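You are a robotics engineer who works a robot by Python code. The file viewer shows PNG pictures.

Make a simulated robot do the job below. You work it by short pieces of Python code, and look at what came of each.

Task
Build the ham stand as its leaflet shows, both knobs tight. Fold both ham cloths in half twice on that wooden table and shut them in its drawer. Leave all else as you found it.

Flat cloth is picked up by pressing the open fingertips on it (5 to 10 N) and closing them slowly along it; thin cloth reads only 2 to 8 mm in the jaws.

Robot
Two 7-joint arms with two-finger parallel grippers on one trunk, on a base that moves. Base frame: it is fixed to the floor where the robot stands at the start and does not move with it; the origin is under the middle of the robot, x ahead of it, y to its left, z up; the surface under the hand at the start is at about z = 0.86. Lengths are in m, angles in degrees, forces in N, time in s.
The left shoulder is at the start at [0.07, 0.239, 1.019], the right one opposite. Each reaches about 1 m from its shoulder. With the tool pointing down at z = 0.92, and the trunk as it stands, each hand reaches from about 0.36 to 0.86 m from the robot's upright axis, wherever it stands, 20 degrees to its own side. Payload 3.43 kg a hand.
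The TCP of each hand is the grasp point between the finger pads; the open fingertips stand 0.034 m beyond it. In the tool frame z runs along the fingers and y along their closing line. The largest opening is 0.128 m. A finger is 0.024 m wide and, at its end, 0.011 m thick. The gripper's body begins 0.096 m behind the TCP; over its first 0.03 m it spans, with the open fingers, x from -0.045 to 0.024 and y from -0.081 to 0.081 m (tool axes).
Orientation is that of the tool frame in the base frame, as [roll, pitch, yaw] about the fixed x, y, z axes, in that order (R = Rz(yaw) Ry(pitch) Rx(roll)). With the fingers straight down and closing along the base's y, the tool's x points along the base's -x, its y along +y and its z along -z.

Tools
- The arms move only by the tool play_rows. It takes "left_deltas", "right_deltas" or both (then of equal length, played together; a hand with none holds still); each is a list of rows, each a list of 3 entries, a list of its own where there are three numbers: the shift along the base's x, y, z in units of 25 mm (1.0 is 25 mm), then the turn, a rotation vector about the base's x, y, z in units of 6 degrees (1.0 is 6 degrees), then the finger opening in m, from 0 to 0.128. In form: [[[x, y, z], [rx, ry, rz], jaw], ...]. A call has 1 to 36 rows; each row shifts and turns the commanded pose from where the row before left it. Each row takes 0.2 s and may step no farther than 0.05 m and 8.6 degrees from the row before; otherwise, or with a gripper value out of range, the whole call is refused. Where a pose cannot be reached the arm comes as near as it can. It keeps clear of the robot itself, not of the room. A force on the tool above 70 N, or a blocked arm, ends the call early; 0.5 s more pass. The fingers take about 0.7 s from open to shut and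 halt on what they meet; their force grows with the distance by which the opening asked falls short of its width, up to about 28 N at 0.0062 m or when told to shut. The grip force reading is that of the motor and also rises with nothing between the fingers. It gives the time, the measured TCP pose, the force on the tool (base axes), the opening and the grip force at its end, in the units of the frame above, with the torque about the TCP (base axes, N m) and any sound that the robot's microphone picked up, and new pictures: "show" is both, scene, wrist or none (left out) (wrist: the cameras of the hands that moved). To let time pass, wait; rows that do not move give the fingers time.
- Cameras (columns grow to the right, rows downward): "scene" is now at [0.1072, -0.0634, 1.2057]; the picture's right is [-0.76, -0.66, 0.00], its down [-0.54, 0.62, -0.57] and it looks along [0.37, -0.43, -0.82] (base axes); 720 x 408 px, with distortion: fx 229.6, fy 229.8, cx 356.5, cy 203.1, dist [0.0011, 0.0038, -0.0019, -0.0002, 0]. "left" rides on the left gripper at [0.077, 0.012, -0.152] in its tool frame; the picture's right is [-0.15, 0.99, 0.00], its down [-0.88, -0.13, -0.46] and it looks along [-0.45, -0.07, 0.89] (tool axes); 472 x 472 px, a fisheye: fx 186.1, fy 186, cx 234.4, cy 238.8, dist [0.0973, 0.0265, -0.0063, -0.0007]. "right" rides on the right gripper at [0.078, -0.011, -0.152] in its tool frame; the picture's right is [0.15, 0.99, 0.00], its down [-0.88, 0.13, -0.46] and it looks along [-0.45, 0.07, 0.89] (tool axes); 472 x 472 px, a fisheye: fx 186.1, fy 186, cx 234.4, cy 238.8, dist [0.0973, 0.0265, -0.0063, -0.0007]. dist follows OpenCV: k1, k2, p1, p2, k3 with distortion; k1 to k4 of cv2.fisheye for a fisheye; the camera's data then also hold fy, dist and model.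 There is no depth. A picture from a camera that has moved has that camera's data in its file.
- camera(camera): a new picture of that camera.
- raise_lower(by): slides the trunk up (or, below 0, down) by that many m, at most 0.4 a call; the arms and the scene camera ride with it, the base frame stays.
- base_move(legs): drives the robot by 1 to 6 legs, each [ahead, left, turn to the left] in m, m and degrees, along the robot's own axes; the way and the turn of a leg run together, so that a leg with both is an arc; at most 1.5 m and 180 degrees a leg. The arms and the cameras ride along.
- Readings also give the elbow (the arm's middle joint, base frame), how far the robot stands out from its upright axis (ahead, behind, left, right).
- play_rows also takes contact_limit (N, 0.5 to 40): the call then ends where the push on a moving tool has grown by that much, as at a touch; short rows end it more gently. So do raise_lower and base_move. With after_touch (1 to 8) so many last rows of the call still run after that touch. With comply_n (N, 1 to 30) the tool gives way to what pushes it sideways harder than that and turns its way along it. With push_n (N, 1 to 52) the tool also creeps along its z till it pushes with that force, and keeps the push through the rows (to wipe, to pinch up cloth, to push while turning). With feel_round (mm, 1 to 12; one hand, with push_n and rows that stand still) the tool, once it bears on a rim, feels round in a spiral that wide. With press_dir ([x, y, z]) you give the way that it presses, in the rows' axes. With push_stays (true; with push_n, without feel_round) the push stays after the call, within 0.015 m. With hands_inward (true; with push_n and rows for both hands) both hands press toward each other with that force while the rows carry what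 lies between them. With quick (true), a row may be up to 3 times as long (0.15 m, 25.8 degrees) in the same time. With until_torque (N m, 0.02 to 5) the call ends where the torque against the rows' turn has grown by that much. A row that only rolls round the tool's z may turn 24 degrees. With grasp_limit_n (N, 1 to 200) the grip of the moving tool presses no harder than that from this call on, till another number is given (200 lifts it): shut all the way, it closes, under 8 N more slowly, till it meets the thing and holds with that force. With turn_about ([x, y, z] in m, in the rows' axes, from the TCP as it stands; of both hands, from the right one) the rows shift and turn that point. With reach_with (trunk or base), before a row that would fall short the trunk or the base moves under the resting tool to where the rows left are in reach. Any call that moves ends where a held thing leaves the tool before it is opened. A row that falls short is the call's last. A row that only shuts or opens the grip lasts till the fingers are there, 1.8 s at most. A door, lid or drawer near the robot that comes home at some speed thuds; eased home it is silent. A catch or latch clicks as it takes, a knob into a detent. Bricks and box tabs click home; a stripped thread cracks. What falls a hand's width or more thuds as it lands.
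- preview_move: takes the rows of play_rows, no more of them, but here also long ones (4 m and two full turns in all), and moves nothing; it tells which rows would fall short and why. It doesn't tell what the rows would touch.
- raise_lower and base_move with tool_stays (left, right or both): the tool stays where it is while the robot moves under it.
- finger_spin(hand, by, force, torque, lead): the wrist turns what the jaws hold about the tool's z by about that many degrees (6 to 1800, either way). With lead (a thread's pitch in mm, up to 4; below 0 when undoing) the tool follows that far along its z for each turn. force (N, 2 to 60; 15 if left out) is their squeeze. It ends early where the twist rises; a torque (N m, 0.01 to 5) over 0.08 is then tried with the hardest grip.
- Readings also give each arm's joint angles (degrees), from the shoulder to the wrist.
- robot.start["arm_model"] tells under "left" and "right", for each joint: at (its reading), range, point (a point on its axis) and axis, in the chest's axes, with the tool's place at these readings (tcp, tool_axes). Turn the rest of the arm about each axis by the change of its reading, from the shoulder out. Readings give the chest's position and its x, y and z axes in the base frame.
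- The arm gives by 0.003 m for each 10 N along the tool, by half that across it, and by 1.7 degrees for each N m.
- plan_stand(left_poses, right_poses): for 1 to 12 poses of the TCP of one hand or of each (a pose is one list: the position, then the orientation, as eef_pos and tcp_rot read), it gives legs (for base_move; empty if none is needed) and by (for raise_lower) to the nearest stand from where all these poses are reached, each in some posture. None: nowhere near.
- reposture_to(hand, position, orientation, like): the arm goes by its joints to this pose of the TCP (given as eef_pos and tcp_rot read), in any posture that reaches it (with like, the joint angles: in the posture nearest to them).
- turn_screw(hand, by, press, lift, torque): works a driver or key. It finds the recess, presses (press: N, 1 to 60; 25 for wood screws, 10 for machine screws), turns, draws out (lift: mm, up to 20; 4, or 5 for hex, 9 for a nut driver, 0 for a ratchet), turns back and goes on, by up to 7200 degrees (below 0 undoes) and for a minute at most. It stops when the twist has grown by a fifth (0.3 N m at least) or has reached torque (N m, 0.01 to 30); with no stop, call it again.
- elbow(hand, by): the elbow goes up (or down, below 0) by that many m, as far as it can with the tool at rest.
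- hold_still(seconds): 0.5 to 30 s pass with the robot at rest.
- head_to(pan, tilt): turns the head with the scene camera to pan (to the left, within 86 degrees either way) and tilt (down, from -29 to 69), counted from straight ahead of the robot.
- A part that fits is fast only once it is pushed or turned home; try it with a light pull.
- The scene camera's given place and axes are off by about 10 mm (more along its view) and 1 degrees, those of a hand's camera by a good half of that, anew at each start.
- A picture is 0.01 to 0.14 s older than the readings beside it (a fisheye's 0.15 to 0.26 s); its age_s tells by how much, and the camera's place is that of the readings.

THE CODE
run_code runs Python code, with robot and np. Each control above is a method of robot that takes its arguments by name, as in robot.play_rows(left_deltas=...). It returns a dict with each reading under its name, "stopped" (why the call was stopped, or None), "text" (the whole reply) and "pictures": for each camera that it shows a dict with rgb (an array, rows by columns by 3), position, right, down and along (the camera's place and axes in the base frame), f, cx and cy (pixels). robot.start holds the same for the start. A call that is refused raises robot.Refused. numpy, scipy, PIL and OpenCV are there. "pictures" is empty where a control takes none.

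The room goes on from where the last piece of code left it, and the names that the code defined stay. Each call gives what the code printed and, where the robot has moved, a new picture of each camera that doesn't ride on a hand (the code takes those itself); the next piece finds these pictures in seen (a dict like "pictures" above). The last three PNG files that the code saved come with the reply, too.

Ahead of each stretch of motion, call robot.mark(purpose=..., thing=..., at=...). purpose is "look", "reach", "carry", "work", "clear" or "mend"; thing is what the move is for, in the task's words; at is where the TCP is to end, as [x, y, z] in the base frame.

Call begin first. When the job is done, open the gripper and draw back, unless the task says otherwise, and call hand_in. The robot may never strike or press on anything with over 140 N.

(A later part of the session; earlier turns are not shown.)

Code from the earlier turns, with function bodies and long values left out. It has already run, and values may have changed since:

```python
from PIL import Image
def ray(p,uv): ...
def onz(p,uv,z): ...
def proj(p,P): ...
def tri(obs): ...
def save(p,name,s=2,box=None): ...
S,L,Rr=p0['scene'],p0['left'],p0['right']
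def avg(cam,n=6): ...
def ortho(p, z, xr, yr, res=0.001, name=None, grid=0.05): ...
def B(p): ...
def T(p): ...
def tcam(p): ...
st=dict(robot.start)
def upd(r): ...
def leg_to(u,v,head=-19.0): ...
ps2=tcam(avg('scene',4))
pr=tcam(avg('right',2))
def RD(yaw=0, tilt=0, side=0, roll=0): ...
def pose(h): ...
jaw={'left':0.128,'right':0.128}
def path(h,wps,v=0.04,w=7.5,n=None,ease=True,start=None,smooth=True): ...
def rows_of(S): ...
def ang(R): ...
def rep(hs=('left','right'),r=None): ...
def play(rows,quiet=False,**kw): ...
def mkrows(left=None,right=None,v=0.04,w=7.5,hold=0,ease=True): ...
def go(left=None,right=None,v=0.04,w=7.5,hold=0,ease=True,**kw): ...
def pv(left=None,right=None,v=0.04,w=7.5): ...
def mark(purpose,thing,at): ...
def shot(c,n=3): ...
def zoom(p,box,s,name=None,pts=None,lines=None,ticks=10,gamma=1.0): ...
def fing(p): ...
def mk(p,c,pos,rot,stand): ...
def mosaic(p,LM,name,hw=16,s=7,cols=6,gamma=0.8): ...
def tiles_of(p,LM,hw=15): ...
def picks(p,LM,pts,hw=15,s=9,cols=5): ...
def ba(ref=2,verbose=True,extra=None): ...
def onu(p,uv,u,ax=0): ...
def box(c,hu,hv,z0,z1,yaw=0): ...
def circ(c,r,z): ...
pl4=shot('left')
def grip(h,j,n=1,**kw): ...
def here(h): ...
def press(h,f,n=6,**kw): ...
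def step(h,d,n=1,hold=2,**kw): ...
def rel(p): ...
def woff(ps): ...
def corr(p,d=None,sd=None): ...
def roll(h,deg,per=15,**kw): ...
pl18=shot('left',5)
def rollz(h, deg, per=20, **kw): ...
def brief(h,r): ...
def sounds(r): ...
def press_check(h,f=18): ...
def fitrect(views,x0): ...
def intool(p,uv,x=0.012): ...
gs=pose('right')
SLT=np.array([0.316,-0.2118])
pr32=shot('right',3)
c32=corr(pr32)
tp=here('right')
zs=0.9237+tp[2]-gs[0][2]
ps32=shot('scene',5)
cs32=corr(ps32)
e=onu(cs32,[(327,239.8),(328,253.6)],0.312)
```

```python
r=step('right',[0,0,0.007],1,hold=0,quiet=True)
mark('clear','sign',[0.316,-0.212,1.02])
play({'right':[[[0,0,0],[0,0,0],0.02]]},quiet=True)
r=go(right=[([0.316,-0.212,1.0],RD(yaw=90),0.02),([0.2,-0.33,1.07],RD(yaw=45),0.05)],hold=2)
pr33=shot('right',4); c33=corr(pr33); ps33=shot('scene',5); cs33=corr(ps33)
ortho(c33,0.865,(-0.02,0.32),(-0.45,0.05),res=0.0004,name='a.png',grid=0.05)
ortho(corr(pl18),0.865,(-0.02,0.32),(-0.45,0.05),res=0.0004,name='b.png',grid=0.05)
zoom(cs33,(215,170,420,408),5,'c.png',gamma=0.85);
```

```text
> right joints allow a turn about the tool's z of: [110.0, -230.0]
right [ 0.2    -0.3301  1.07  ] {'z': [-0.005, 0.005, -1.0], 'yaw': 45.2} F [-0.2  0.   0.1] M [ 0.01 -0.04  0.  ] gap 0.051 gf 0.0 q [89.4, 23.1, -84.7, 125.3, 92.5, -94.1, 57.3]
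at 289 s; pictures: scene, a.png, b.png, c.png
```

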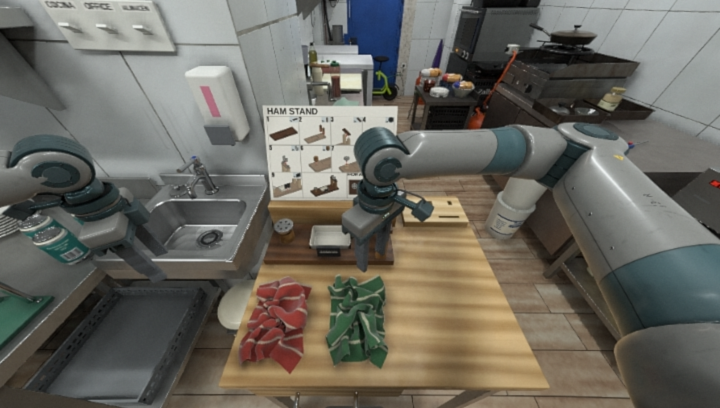

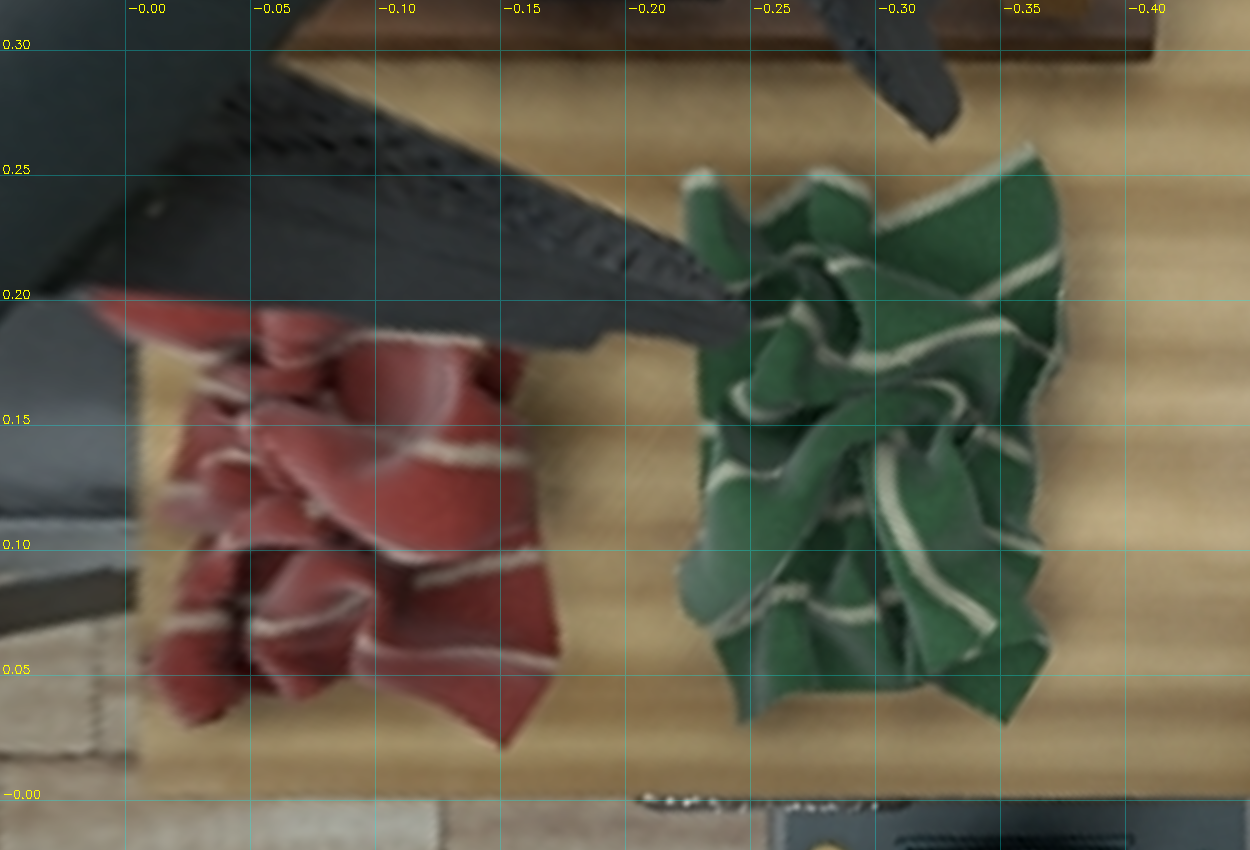

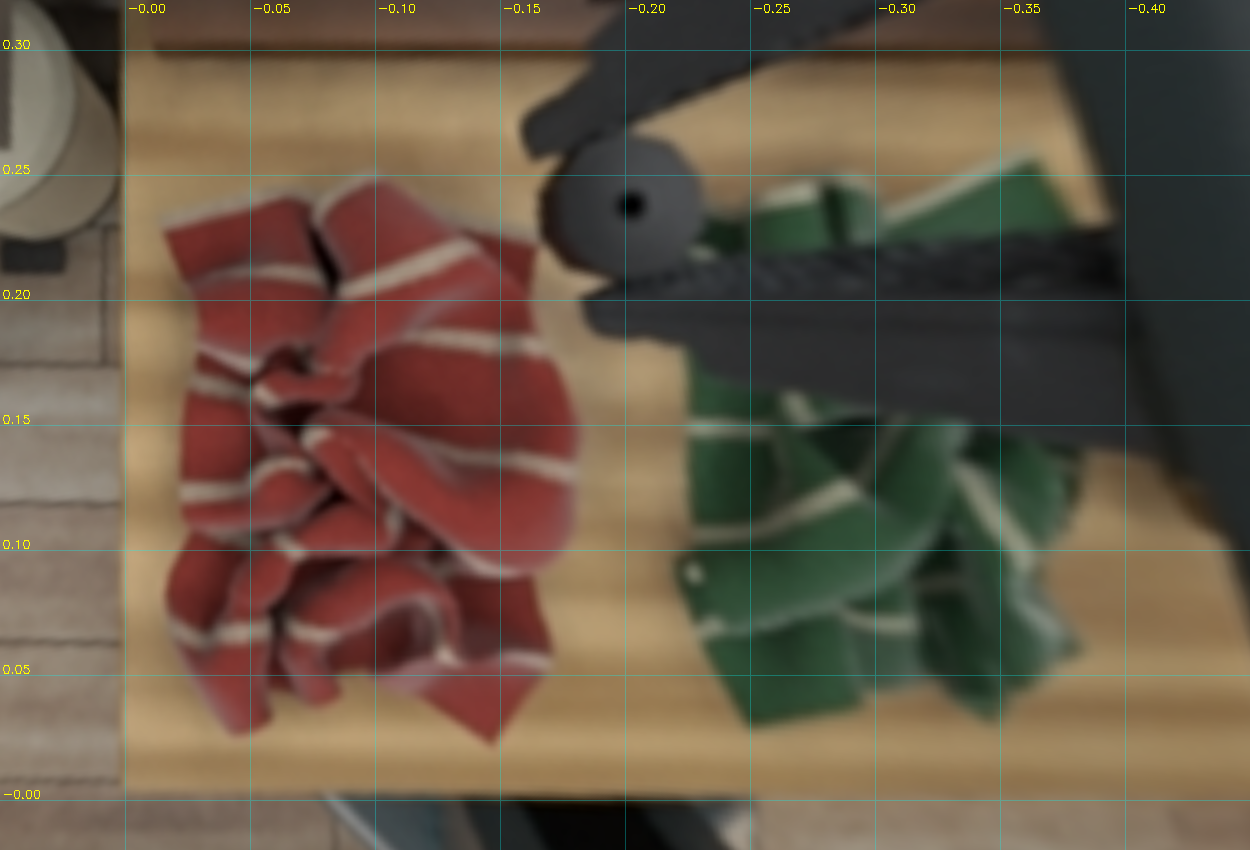

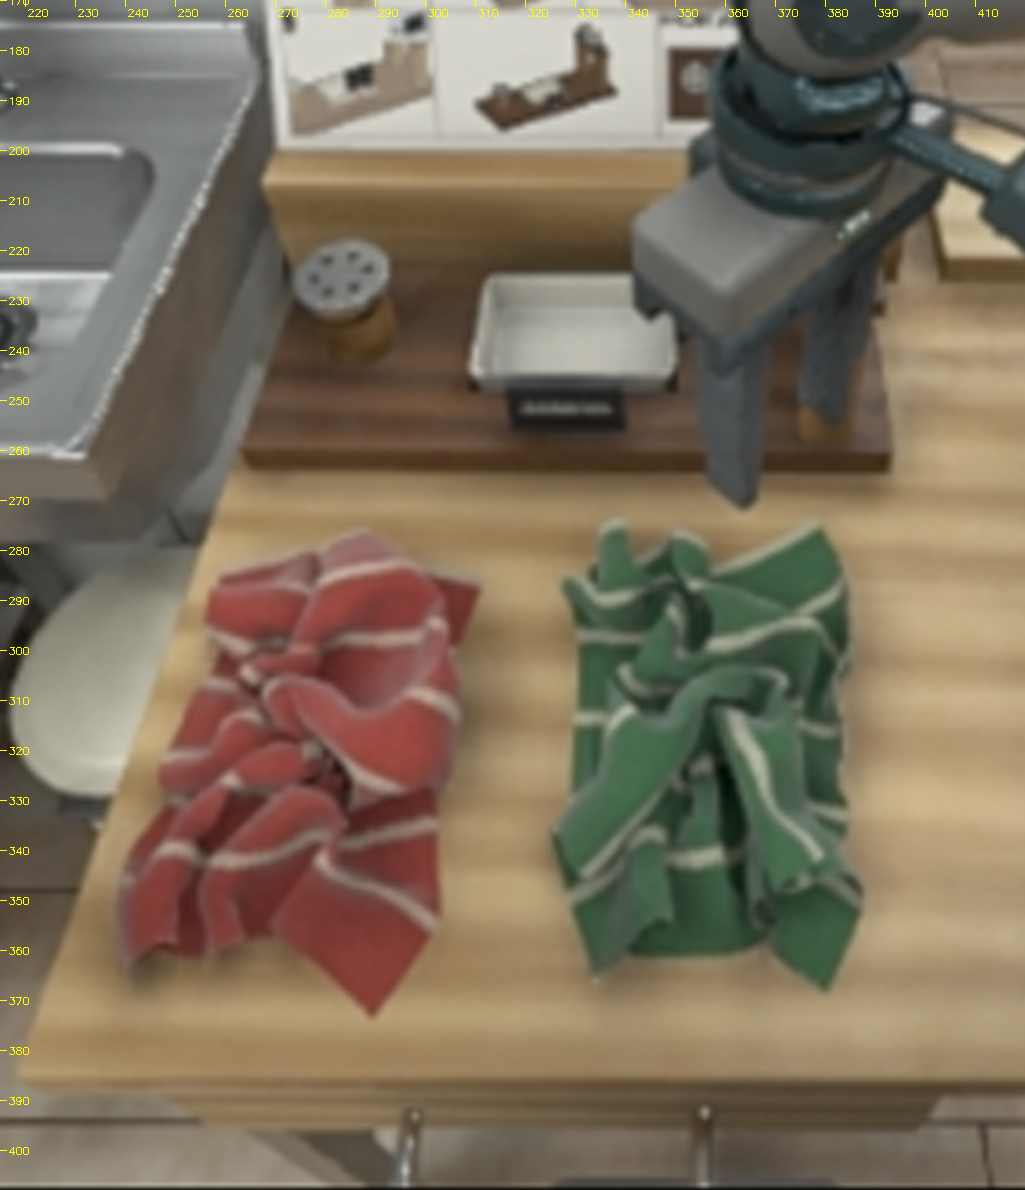

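```python
ortho(corr(pr),0.0,(-1.6,0.4),(-1.6,0.8),res=0.0025,name='a.png',grid=0.2)
ortho(corr(pl4),0.0,(-1.6,0.4),(-1.2,1.2),res=0.0025,name='b.png',grid=0.2)
cs2=corr(ps2); zoom(cs2,(190,325,380,385),7,'c.png',gamma=0.7)
print(tri([(cs2,(257,368)),(corr(S and dict(tcam(S),cam='scene')),(677/2,502/2))]))
print(tri([(cs2,(314,368)),(corr(pr),(806/2,357/2))]),tri([(cs2,(257,368)),(corr(pr),(858/2,376/2))]))
```

```text
(array([-0.0349, -0.1605,  0.7688]), [0.0036, 0.0036])
(array([-0.0354, -0.2913,  0.7659]), [0.0028, 0.0028]) (array([-0.038 , -0.166 ,  0.7833]), [0.0035, 0.0035])
at 289 s; pictures: a.png, b.png, c.png
```

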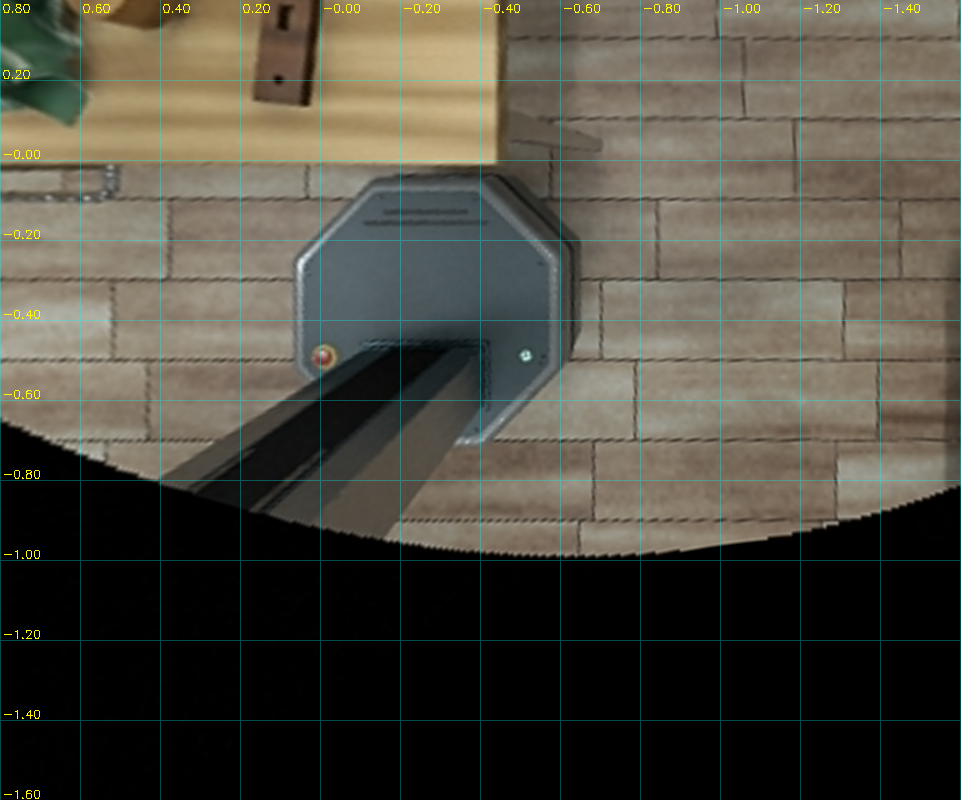

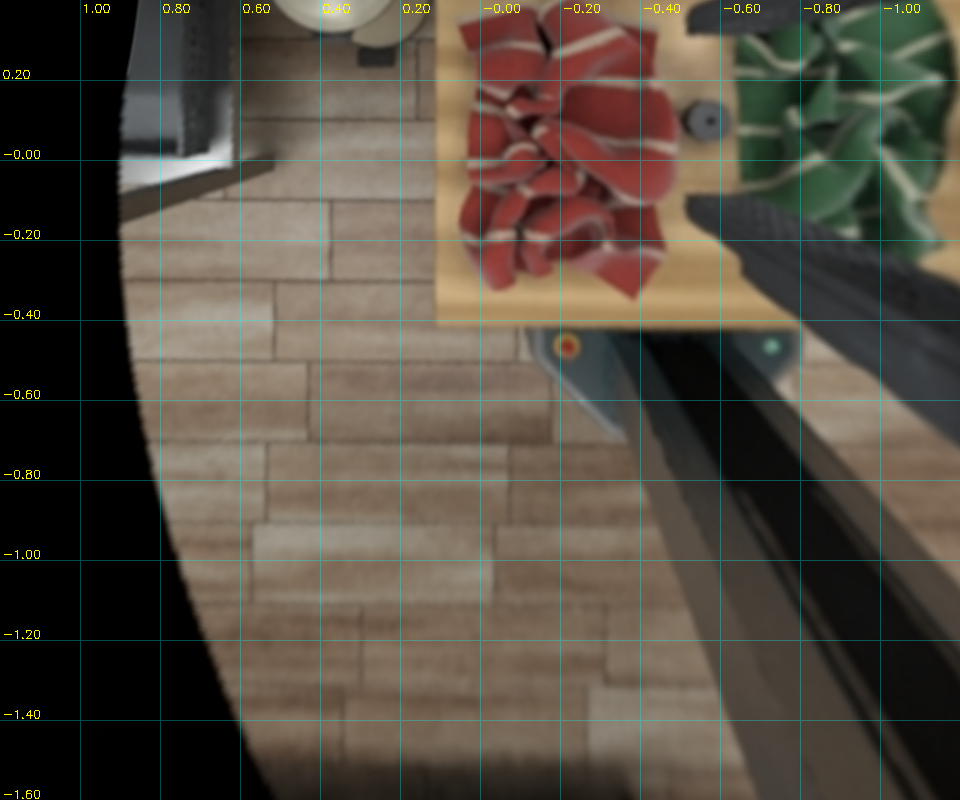

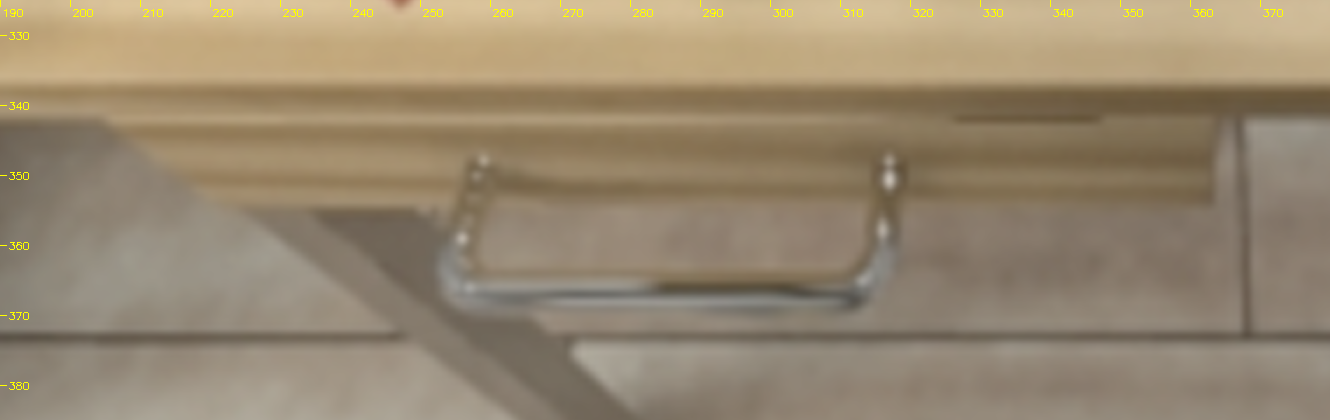

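```python
mark('reach','green ham cloth',[0.232,-0.347,0.90])
r=upd(robot.base_move(legs=[leg_to(-0.39,-0.41,-19.0)])); print(r['stopped'],T([*st['robot x, y, heading'][:2],0]),st['robot x, y, heading'])
r=go(right=[([0.225,-0.35,0.975],RD(yaw=5),0.03)],left=[([0.02,-0.12,1.0],RD(yaw=-10),0.03)],hold=2)
pr34=shot('right',4); c34=corr(pr34); pl34=shot('left',4); cl34=corr(pl34)
ortho(c34,0.86,(-0.02,0.32),(-0.50,-0.15),res=0.00035,name='a.png',grid=0.05);
```

```text
None [-0.3892 -0.4095  0.    ] [-0.1813, -0.2925, -19.1]
  > left joints allow a turn about the tool's z of: [240.0, -100.0]
  > right joints allow a turn about the tool's z of: [100.0, -240.0]
left [ 0.0194 -0.1202  0.9998] {'z': [-0.004, -0.005, -1.0], 'yaw': -9.8} F [0.  0.5 0.2] M [-0.09 -0.    0.02] gap 0.0291 gf 0.1 q [101.0, 61.5, -112.5, 138.9, 83.9, -77.6, 67.2]
right [ 0.2249 -0.351   0.9745] {'z': [0.002, 0.0, -1.0], 'yaw': 5.0} F [-0.  -0.2  0.2] M [ 0.06 -0.01  0.01] gap 0.0308 gf 0.0 q [82.0, 7.2, -88.8, 83.1, 81.8, -89.0, 70.9]
at 294 s; pictures: scene, a.png
```

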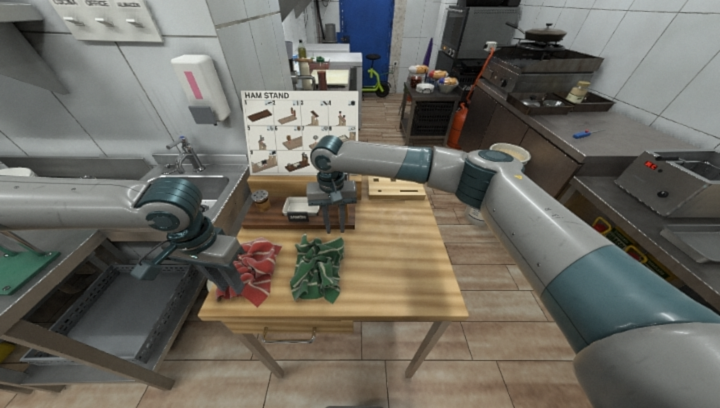

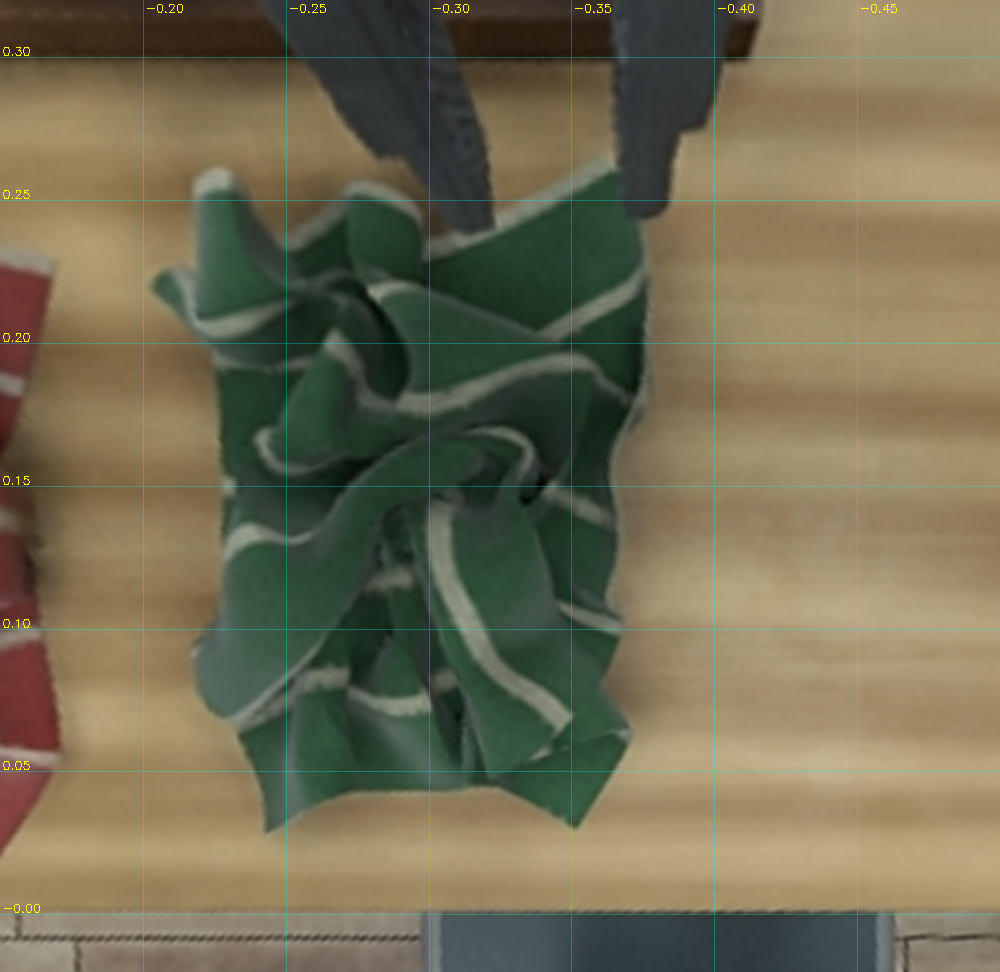

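```python
def pinch(h,f=7,j0=None,stepj=0.004,quiet=False):
    j0=jaw[h] if j0 is None else j0
    js=[j0,j0]+list(np.arange(j0-stepj,0.0115,-stepj))+[0.0,0.0]
    return play({h:[[[0,0,0],[0,0,0],float(j)] for j in js]},push_n=f,quiet=quiet)
def touch(h,p,R,j,ztop=0.908,zlow=0.89,lim=3.5):
    go(**{h:[([p[0],p[1],ztop],R,j)]},v=0.025,quiet=True)
    r=go(**{h:[([p[0],p[1],zlow],R,j)]},v=0.004,ease=False,contact_limit=lim,quiet=True); print('touch at',here(h),bool(r['stopped'])); return r
mark('reach','green ham cloth',[0.232,-0.346,0.896])
touch('right',[0.232,-0.346],RD(yaw=10),0.028)
pa=shot('right',2)
r=pinch('right')
pb=shot('right',2)
Image.fromarray(np.hstack([zoom(corr(p),(190,170,290,280),7,gamma=0.7) for p in(pa,pb)])).save('a.png')
```

```text
touch at [ 0.2313 -0.3462  0.8967] True
  > right joints allow a turn about the tool's z of: [110.0, -230.0]
right [ 0.2319 -0.3453  0.8964] {'z': [0.004, -0.003, -1.0], 'yaw': 10.1} F [-1.  -0.7  6.9] M [-0.06 -0.07  0.01] gap 0.0017 gf 2.8 q [76.8, 5.2, -92.9, 77.1, 77.6, -83.1, 63.0]
at 304 s; pictures: scene, a.png
```

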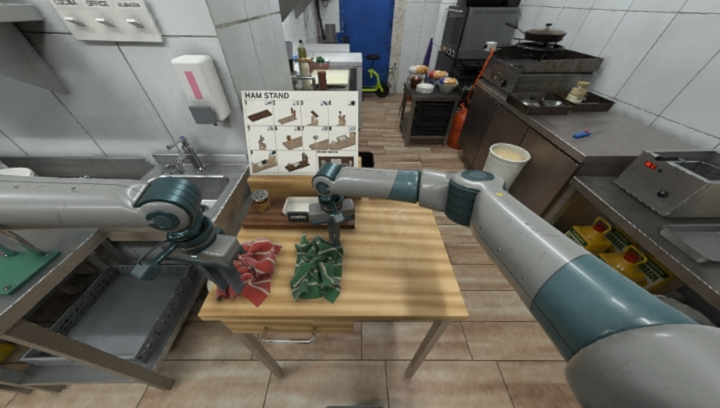

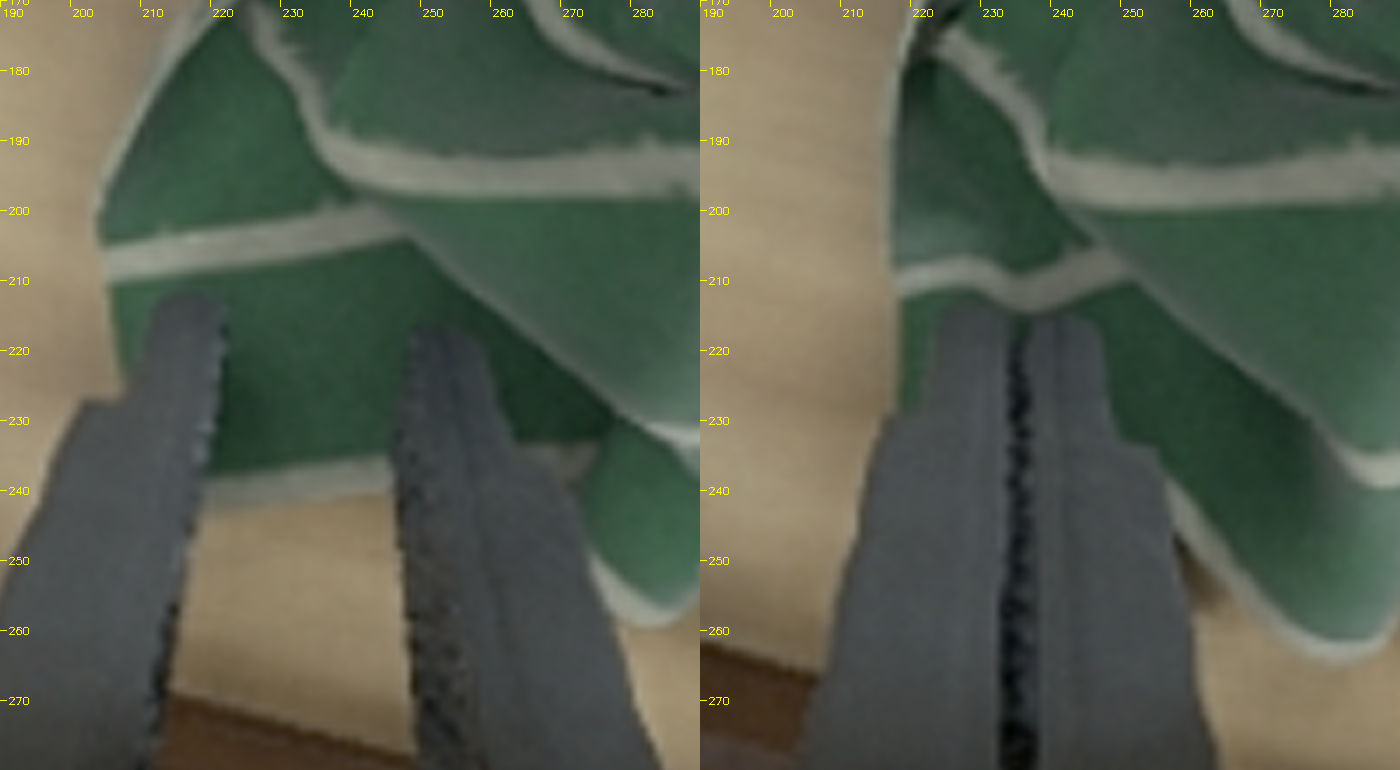

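```python
mark('work','green ham cloth',[0.255,-0.50,0.925])
r=go(right=[([0.228,-0.352,0.93],RD(yaw=10)),([0.228,-0.45,0.935],RD(yaw=0)),([0.255,-0.50,0.925],RD(yaw=-10))],v=0.025,hold=2)
pr35=shot('right',3); c35=corr(pr35); ps35=shot('scene',4); cs35=corr(ps35)
ortho(c35,0.86,(-0.02,0.32),(-0.6,-0.15),res=0.0004,name='a.png',grid=0.05)
zoom(cs35,(270,210,420,330),8,'b.png');
```

```text
STOPPED: stopped in row 3 (right hand): the held thing left the tool; the commanded pose is now the measured one
  > right joints allow a turn about the tool's z of: [110.0, -230.0]
  > stopped in row 3 (right hand): the held thing left the tool; the commanded pose is now the measured one
right [ 0.228  -0.3676  0.9283] {'z': [0.005, -0.001, -1.0], 'yaw': 8.6} F [-0.6  0.1  0.2] M [-0.03 -0.1   0.  ] gap 0.0008 gf 0.1 q [78.8, 8.8, -91.0, 82.7, 78.9, -85.7, 65.9]
at 304 s; pictures: scene, a.png, b.png
```

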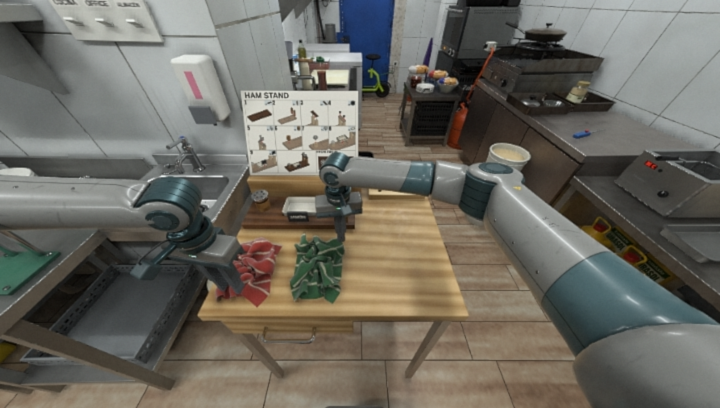

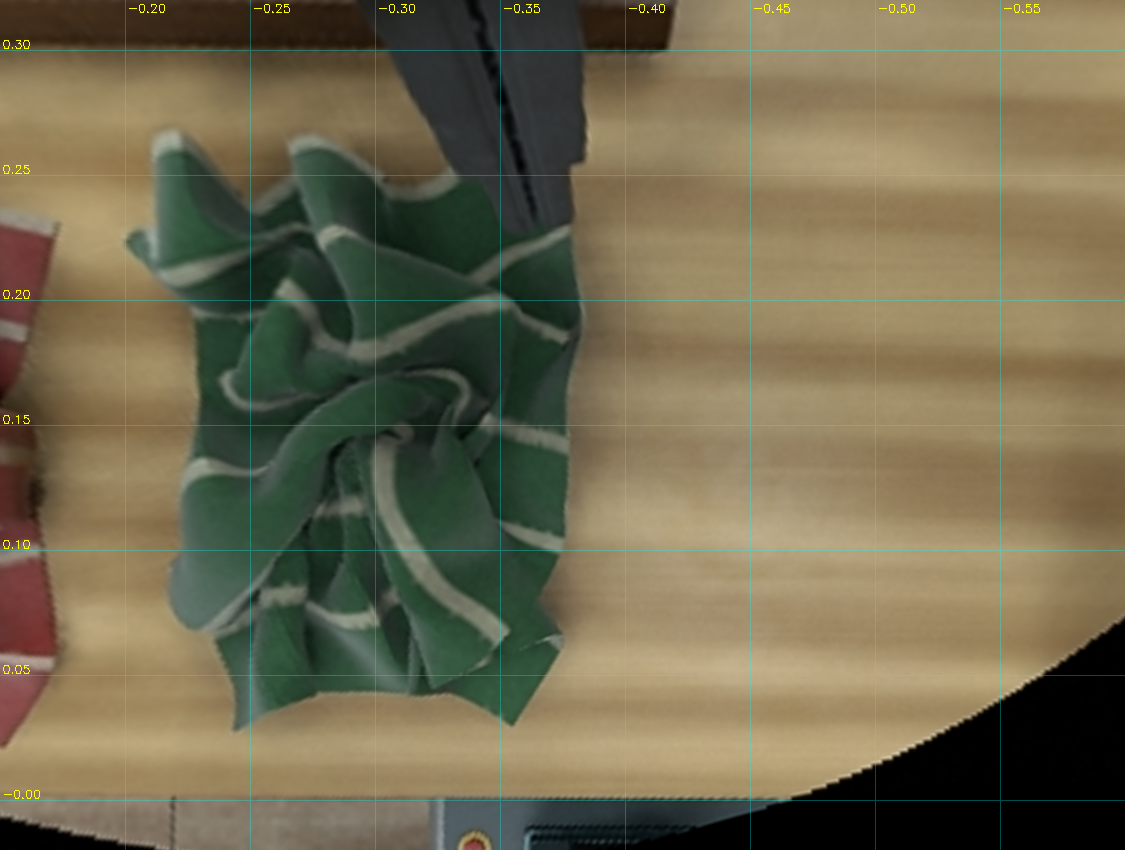

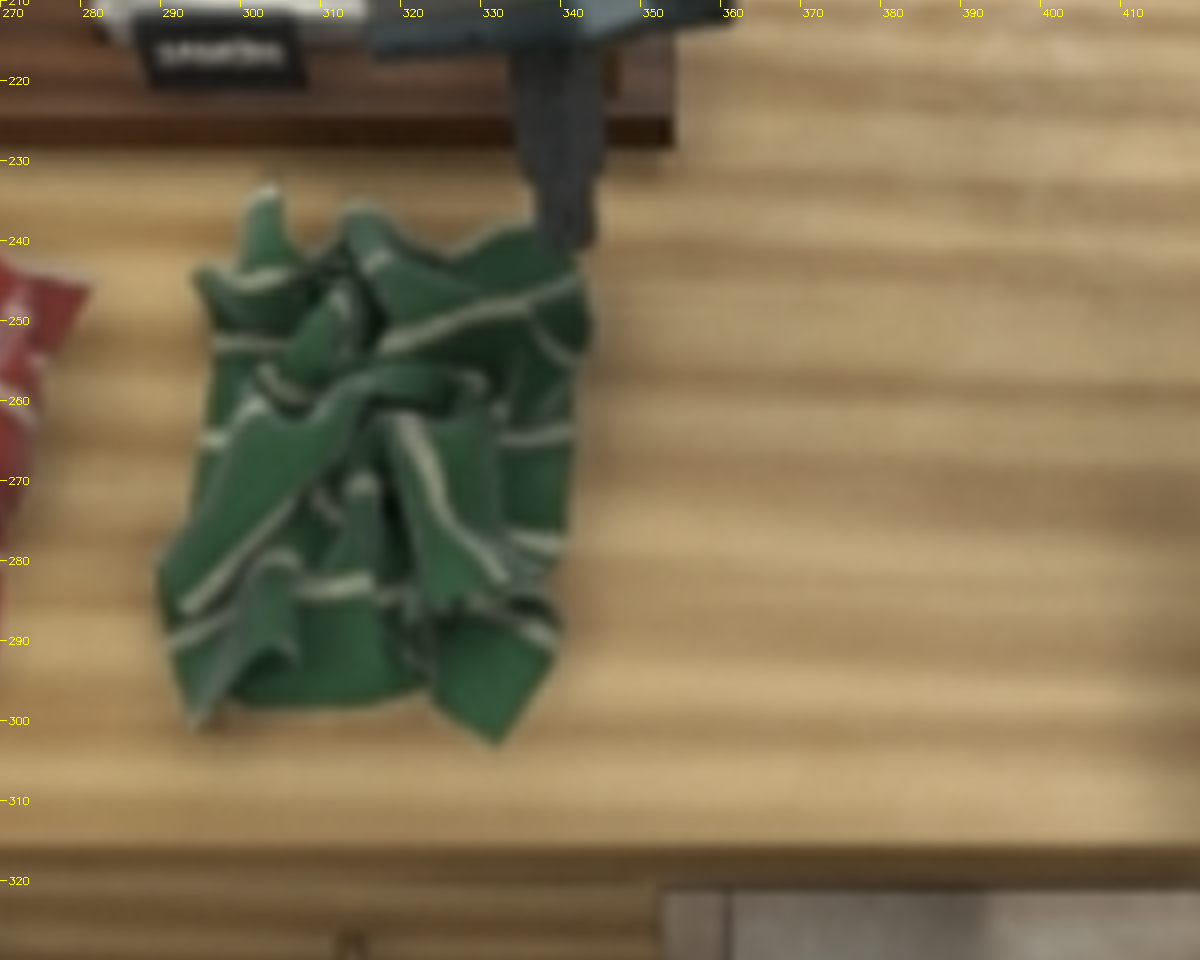

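```python
r=grip('right',0.0)
pr36=shot('right',3); c36=corr(pr36)
zoom(c36,(170,150,330,280),7,'a.png',gamma=0.7);
```

```text
> right joints allow a turn about the tool's z of: [110.0, -230.0]
right [ 0.2278 -0.3667  0.9284] {'z': [0.004, -0.003, -1.0], 'yaw': 8.6} F [-0.4  0.5 -0.2] M [-0.1  -0.05  0.  ] gap 0.0008 gf 0.0 q [78.8, 8.7, -91.0, 82.6, 78.9, -85.8, 65.9]
at 305 s; pictures: scene, a.png
```

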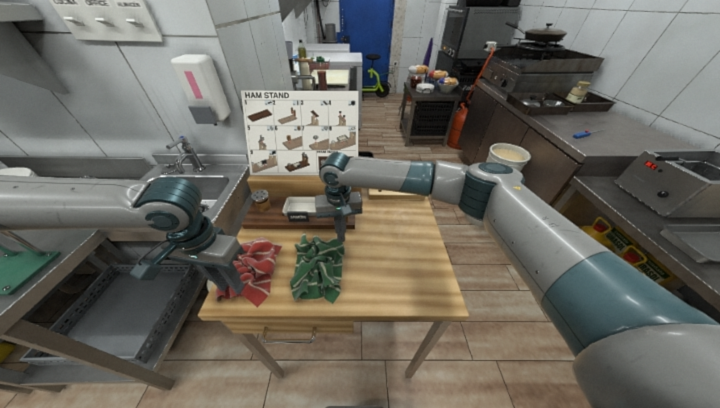

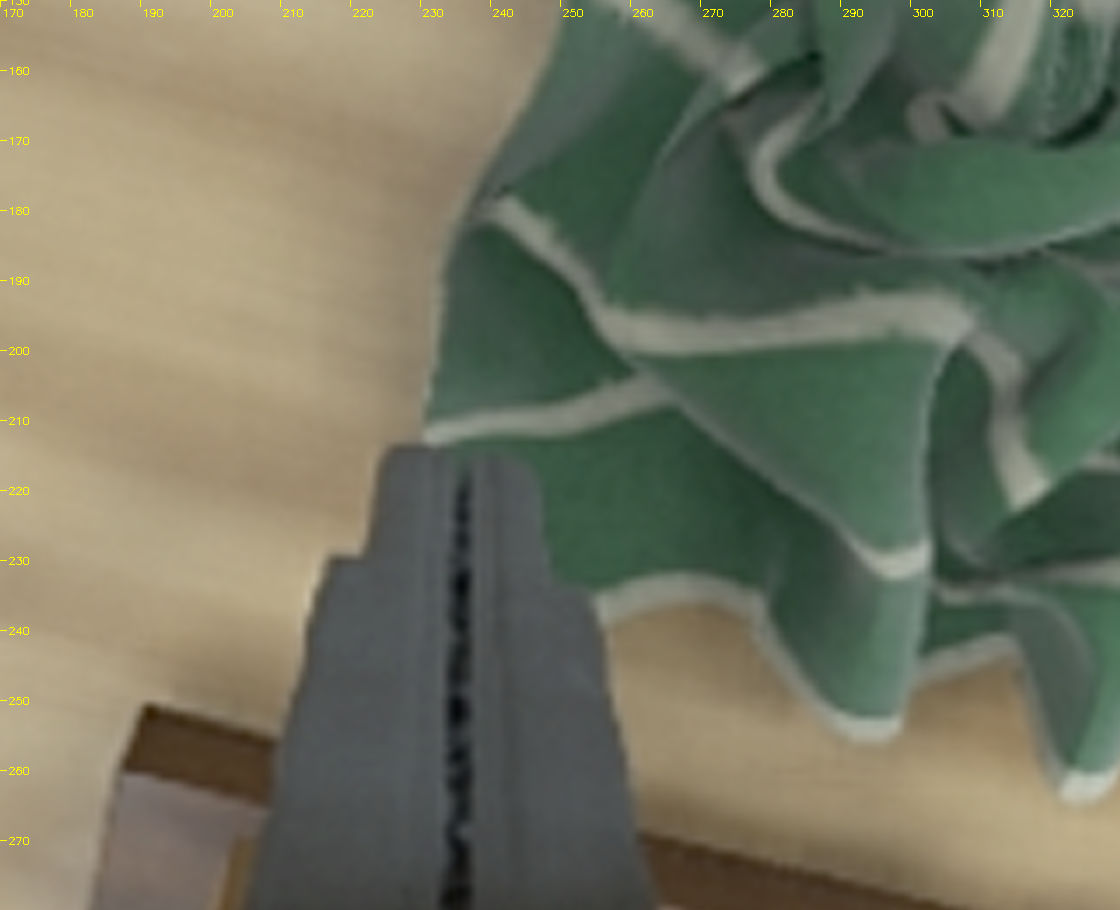

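```python
mark('mend','green ham cloth',[0.2345,-0.339,0.896])
go(right=[([0.234,-0.341,0.922],RD(yaw=10),0.05)],quiet=True)
touch('right',[0.2345,-0.339],RD(yaw=10),0.05,ztop=0.906)
pa=shot('right',2)
r=pinch('right',8,stepj=0.005)
r=grip('right',0.0)
pb=shot('right',2)
Image.fromarray(np.hstack([zoom(corr(p),(190,170,290,280),7,gamma=0.7) for p in(pa,pb)])).save('a.png')
```

```text
touch at [ 0.235  -0.3387  0.8967] True
  > right joints allow a turn about the tool's z of: [110.0, -230.0]
right [ 0.2346 -0.3385  0.8964] {'z': [0.005, 0.001, -1.0], 'yaw': 10.0} F [-1.  -0.1  8.5] M [-0.13 -0.16  0.02] gap 0.0025 gf 28.0 q [76.0, 4.2, -91.5, 75.7, 76.6, -83.9, 62.4]
  > right joints allow a turn about the tool's z of: [110.0, -230.0]
right [ 0.2346 -0.3385  0.8964] {'z': [0.005, 0.001, -1.0], 'yaw': 10.0} F [-0.9 -1.1  9.6] M [-0.01 -0.03  0.02] gap 0.0025 gf 28.2 q [76.0, 4.2, -91.5, 75.6, 76.6, -83.9, 62.3]
at 312 s; pictures: scene, a.png
```

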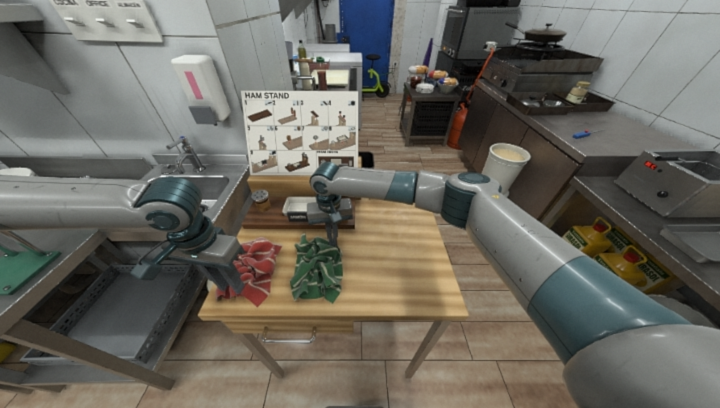

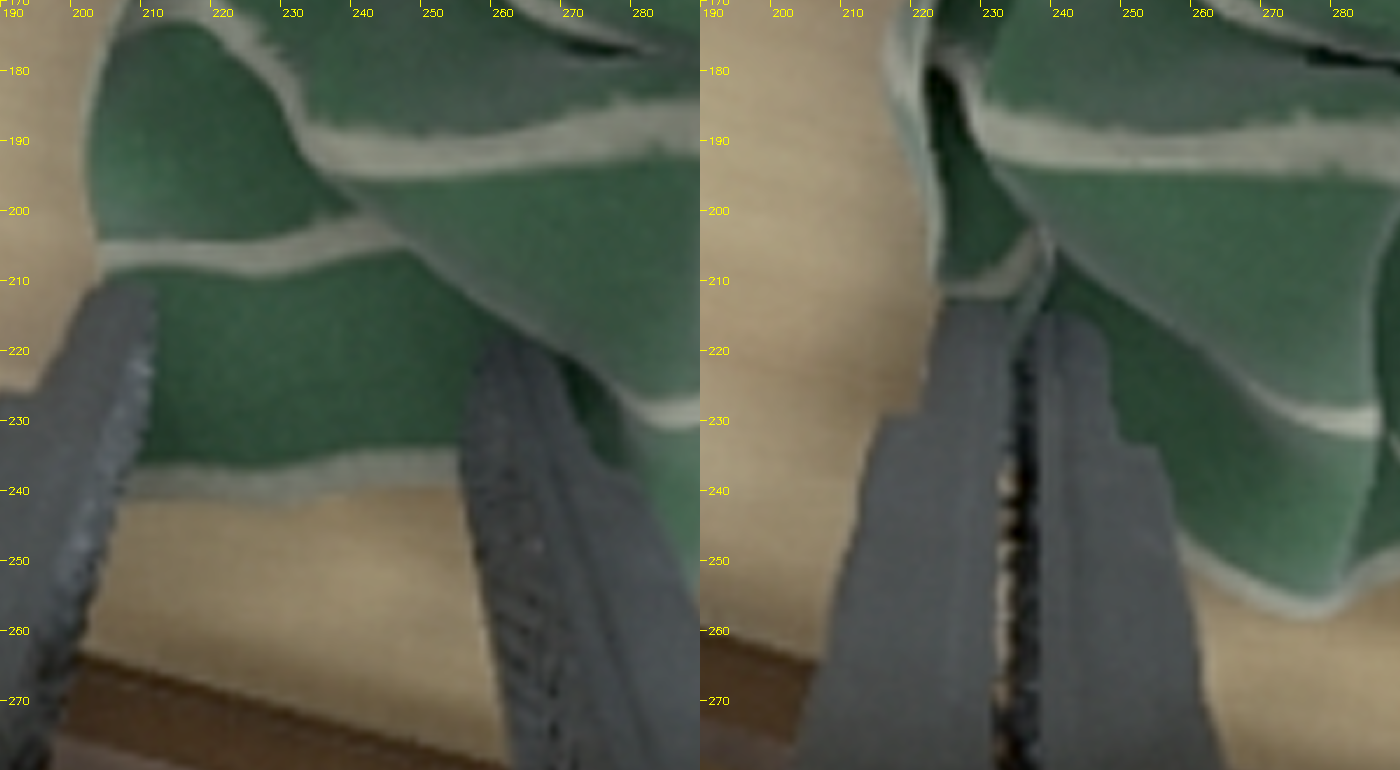

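```python
mark('work','green ham cloth',[0.25,-0.50,0.925])
r=go(right=[([0.23,-0.345,0.932],RD(yaw=10)),([0.228,-0.45,0.935],RD(yaw=0)),([0.25,-0.50,0.925],RD(yaw=-10))],v=0.025,hold=2)
pr35=shot('right',3); c35=corr(pr35); ps35=shot('scene',4); cs35=corr(ps35)
ortho(c35,0.86,(-0.02,0.32),(-0.6,-0.15),res=0.0004,name='a.png',grid=0.05)
zoom(cs35,(270,210,420,330),8,'b.png');
```

```text
> right joints allow a turn about the tool's z of: [100.0, -240.0]
right [ 0.2498 -0.5002  0.9216] {'z': [-0.004, -0.005, -1.0], 'yaw': -9.9} F [-0.7  0.5  0.3] M [-0.06 -0.13  0.04] gap 0.0025 gf 27.6 q [76.7, 23.6, -88.0, 88.6, 77.8, -86.6, 75.1]
at 314 s; pictures: scene, a.png, b.png
```

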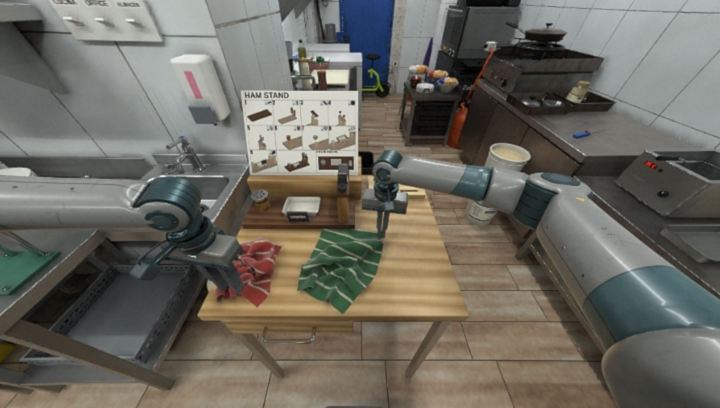

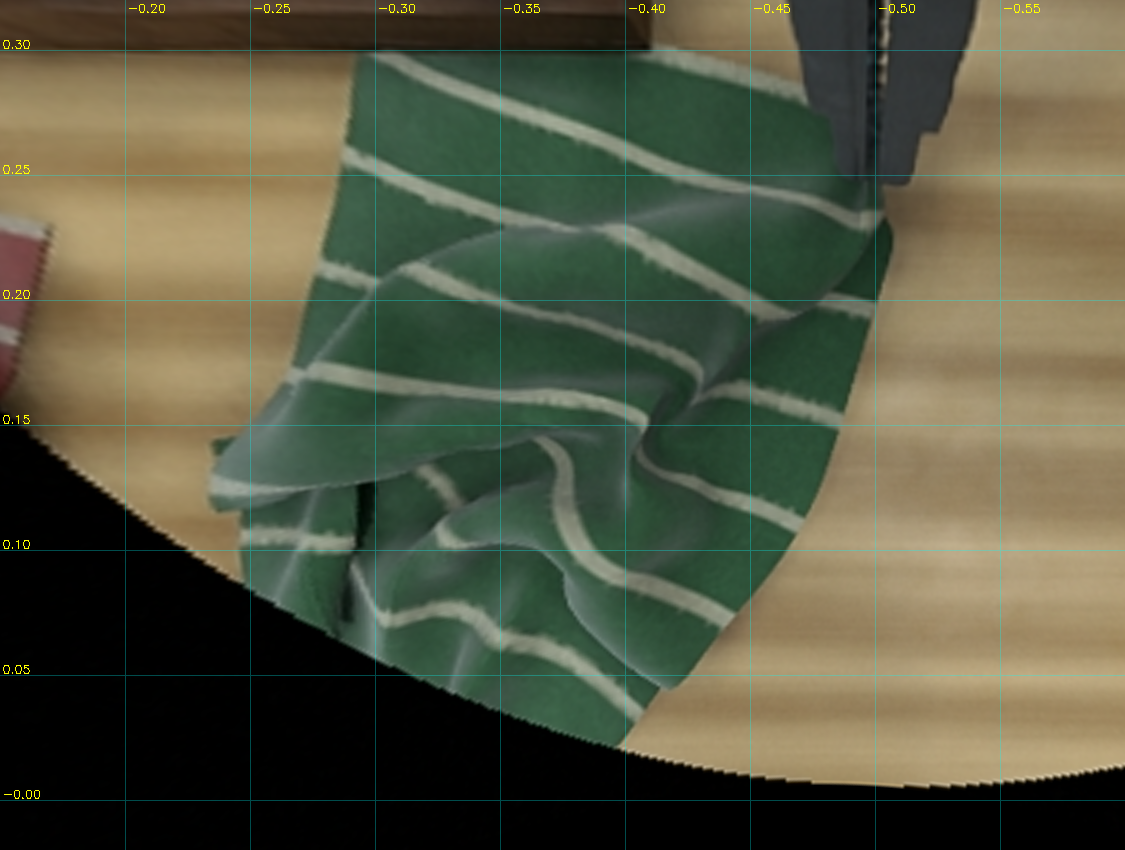

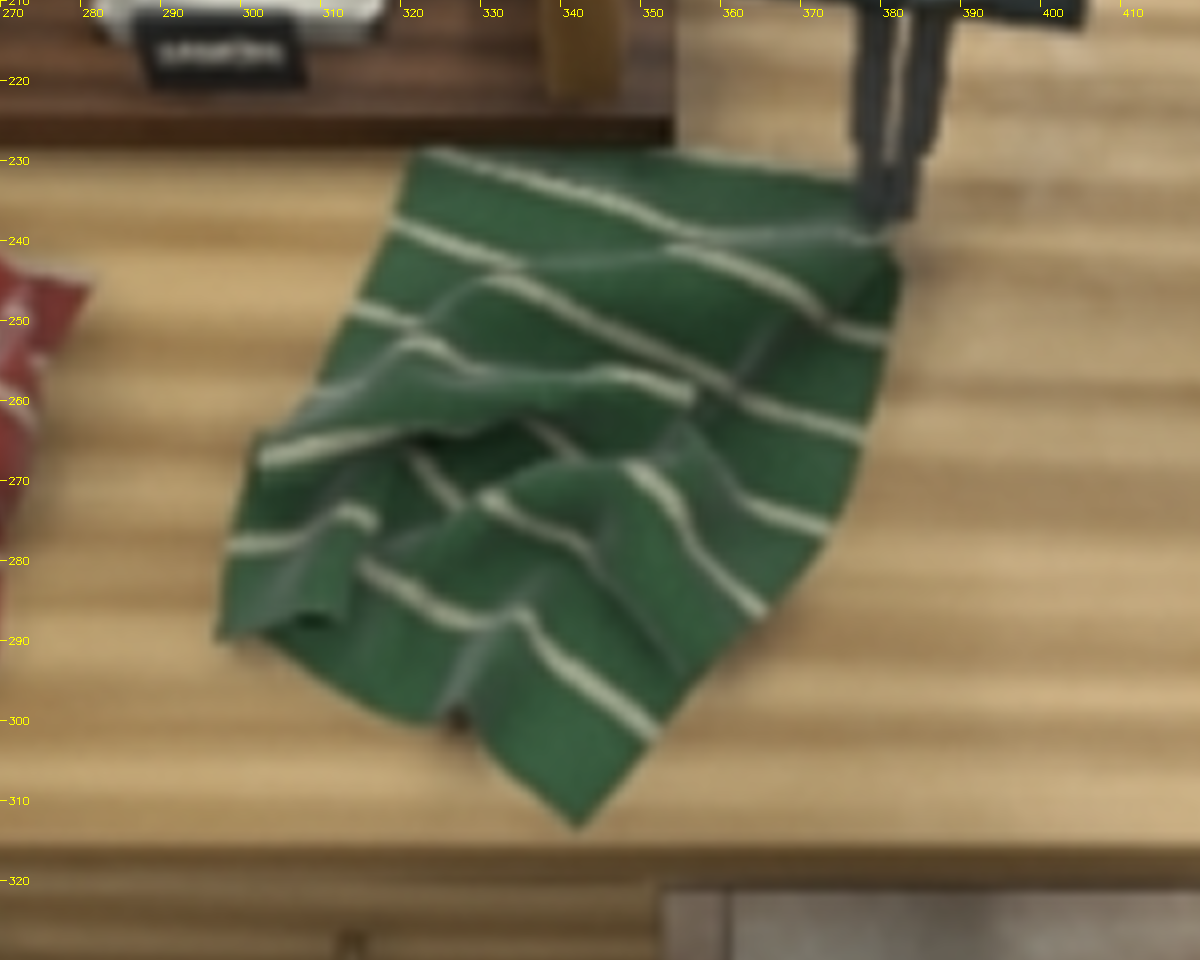

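```python
mark('reach','green ham cloth',[0.045,-0.364,0.897])
r=go(left=[([0.04,-0.33,0.97],RD(yaw=-38),0.05),([0.045,-0.362,0.95],RD(yaw=-42),0.05)],hold=2)
pl36=shot('left',3); cl36=corr(pl36)
ortho(cl36,0.86,(-0.05,0.2),(-0.52,-0.2),res=0.0003,name='a.png',grid=0.05);
```

```text
> left joints allow a turn about the tool's z of: [230.0, -110.0]
left [ 0.0452 -0.3626  0.9501] {'z': [-0.001, -0.001, -1.0], 'yaw': -42.0} F [-0.3  0.5  0. ] M [-0.1  -0.05  0.02] gap 0.049 gf 0.1 q [92.3, 21.5, -109.1, 125.3, 80.8, -73.9, 62.8]
at 317 s; pictures: scene, a.png
```

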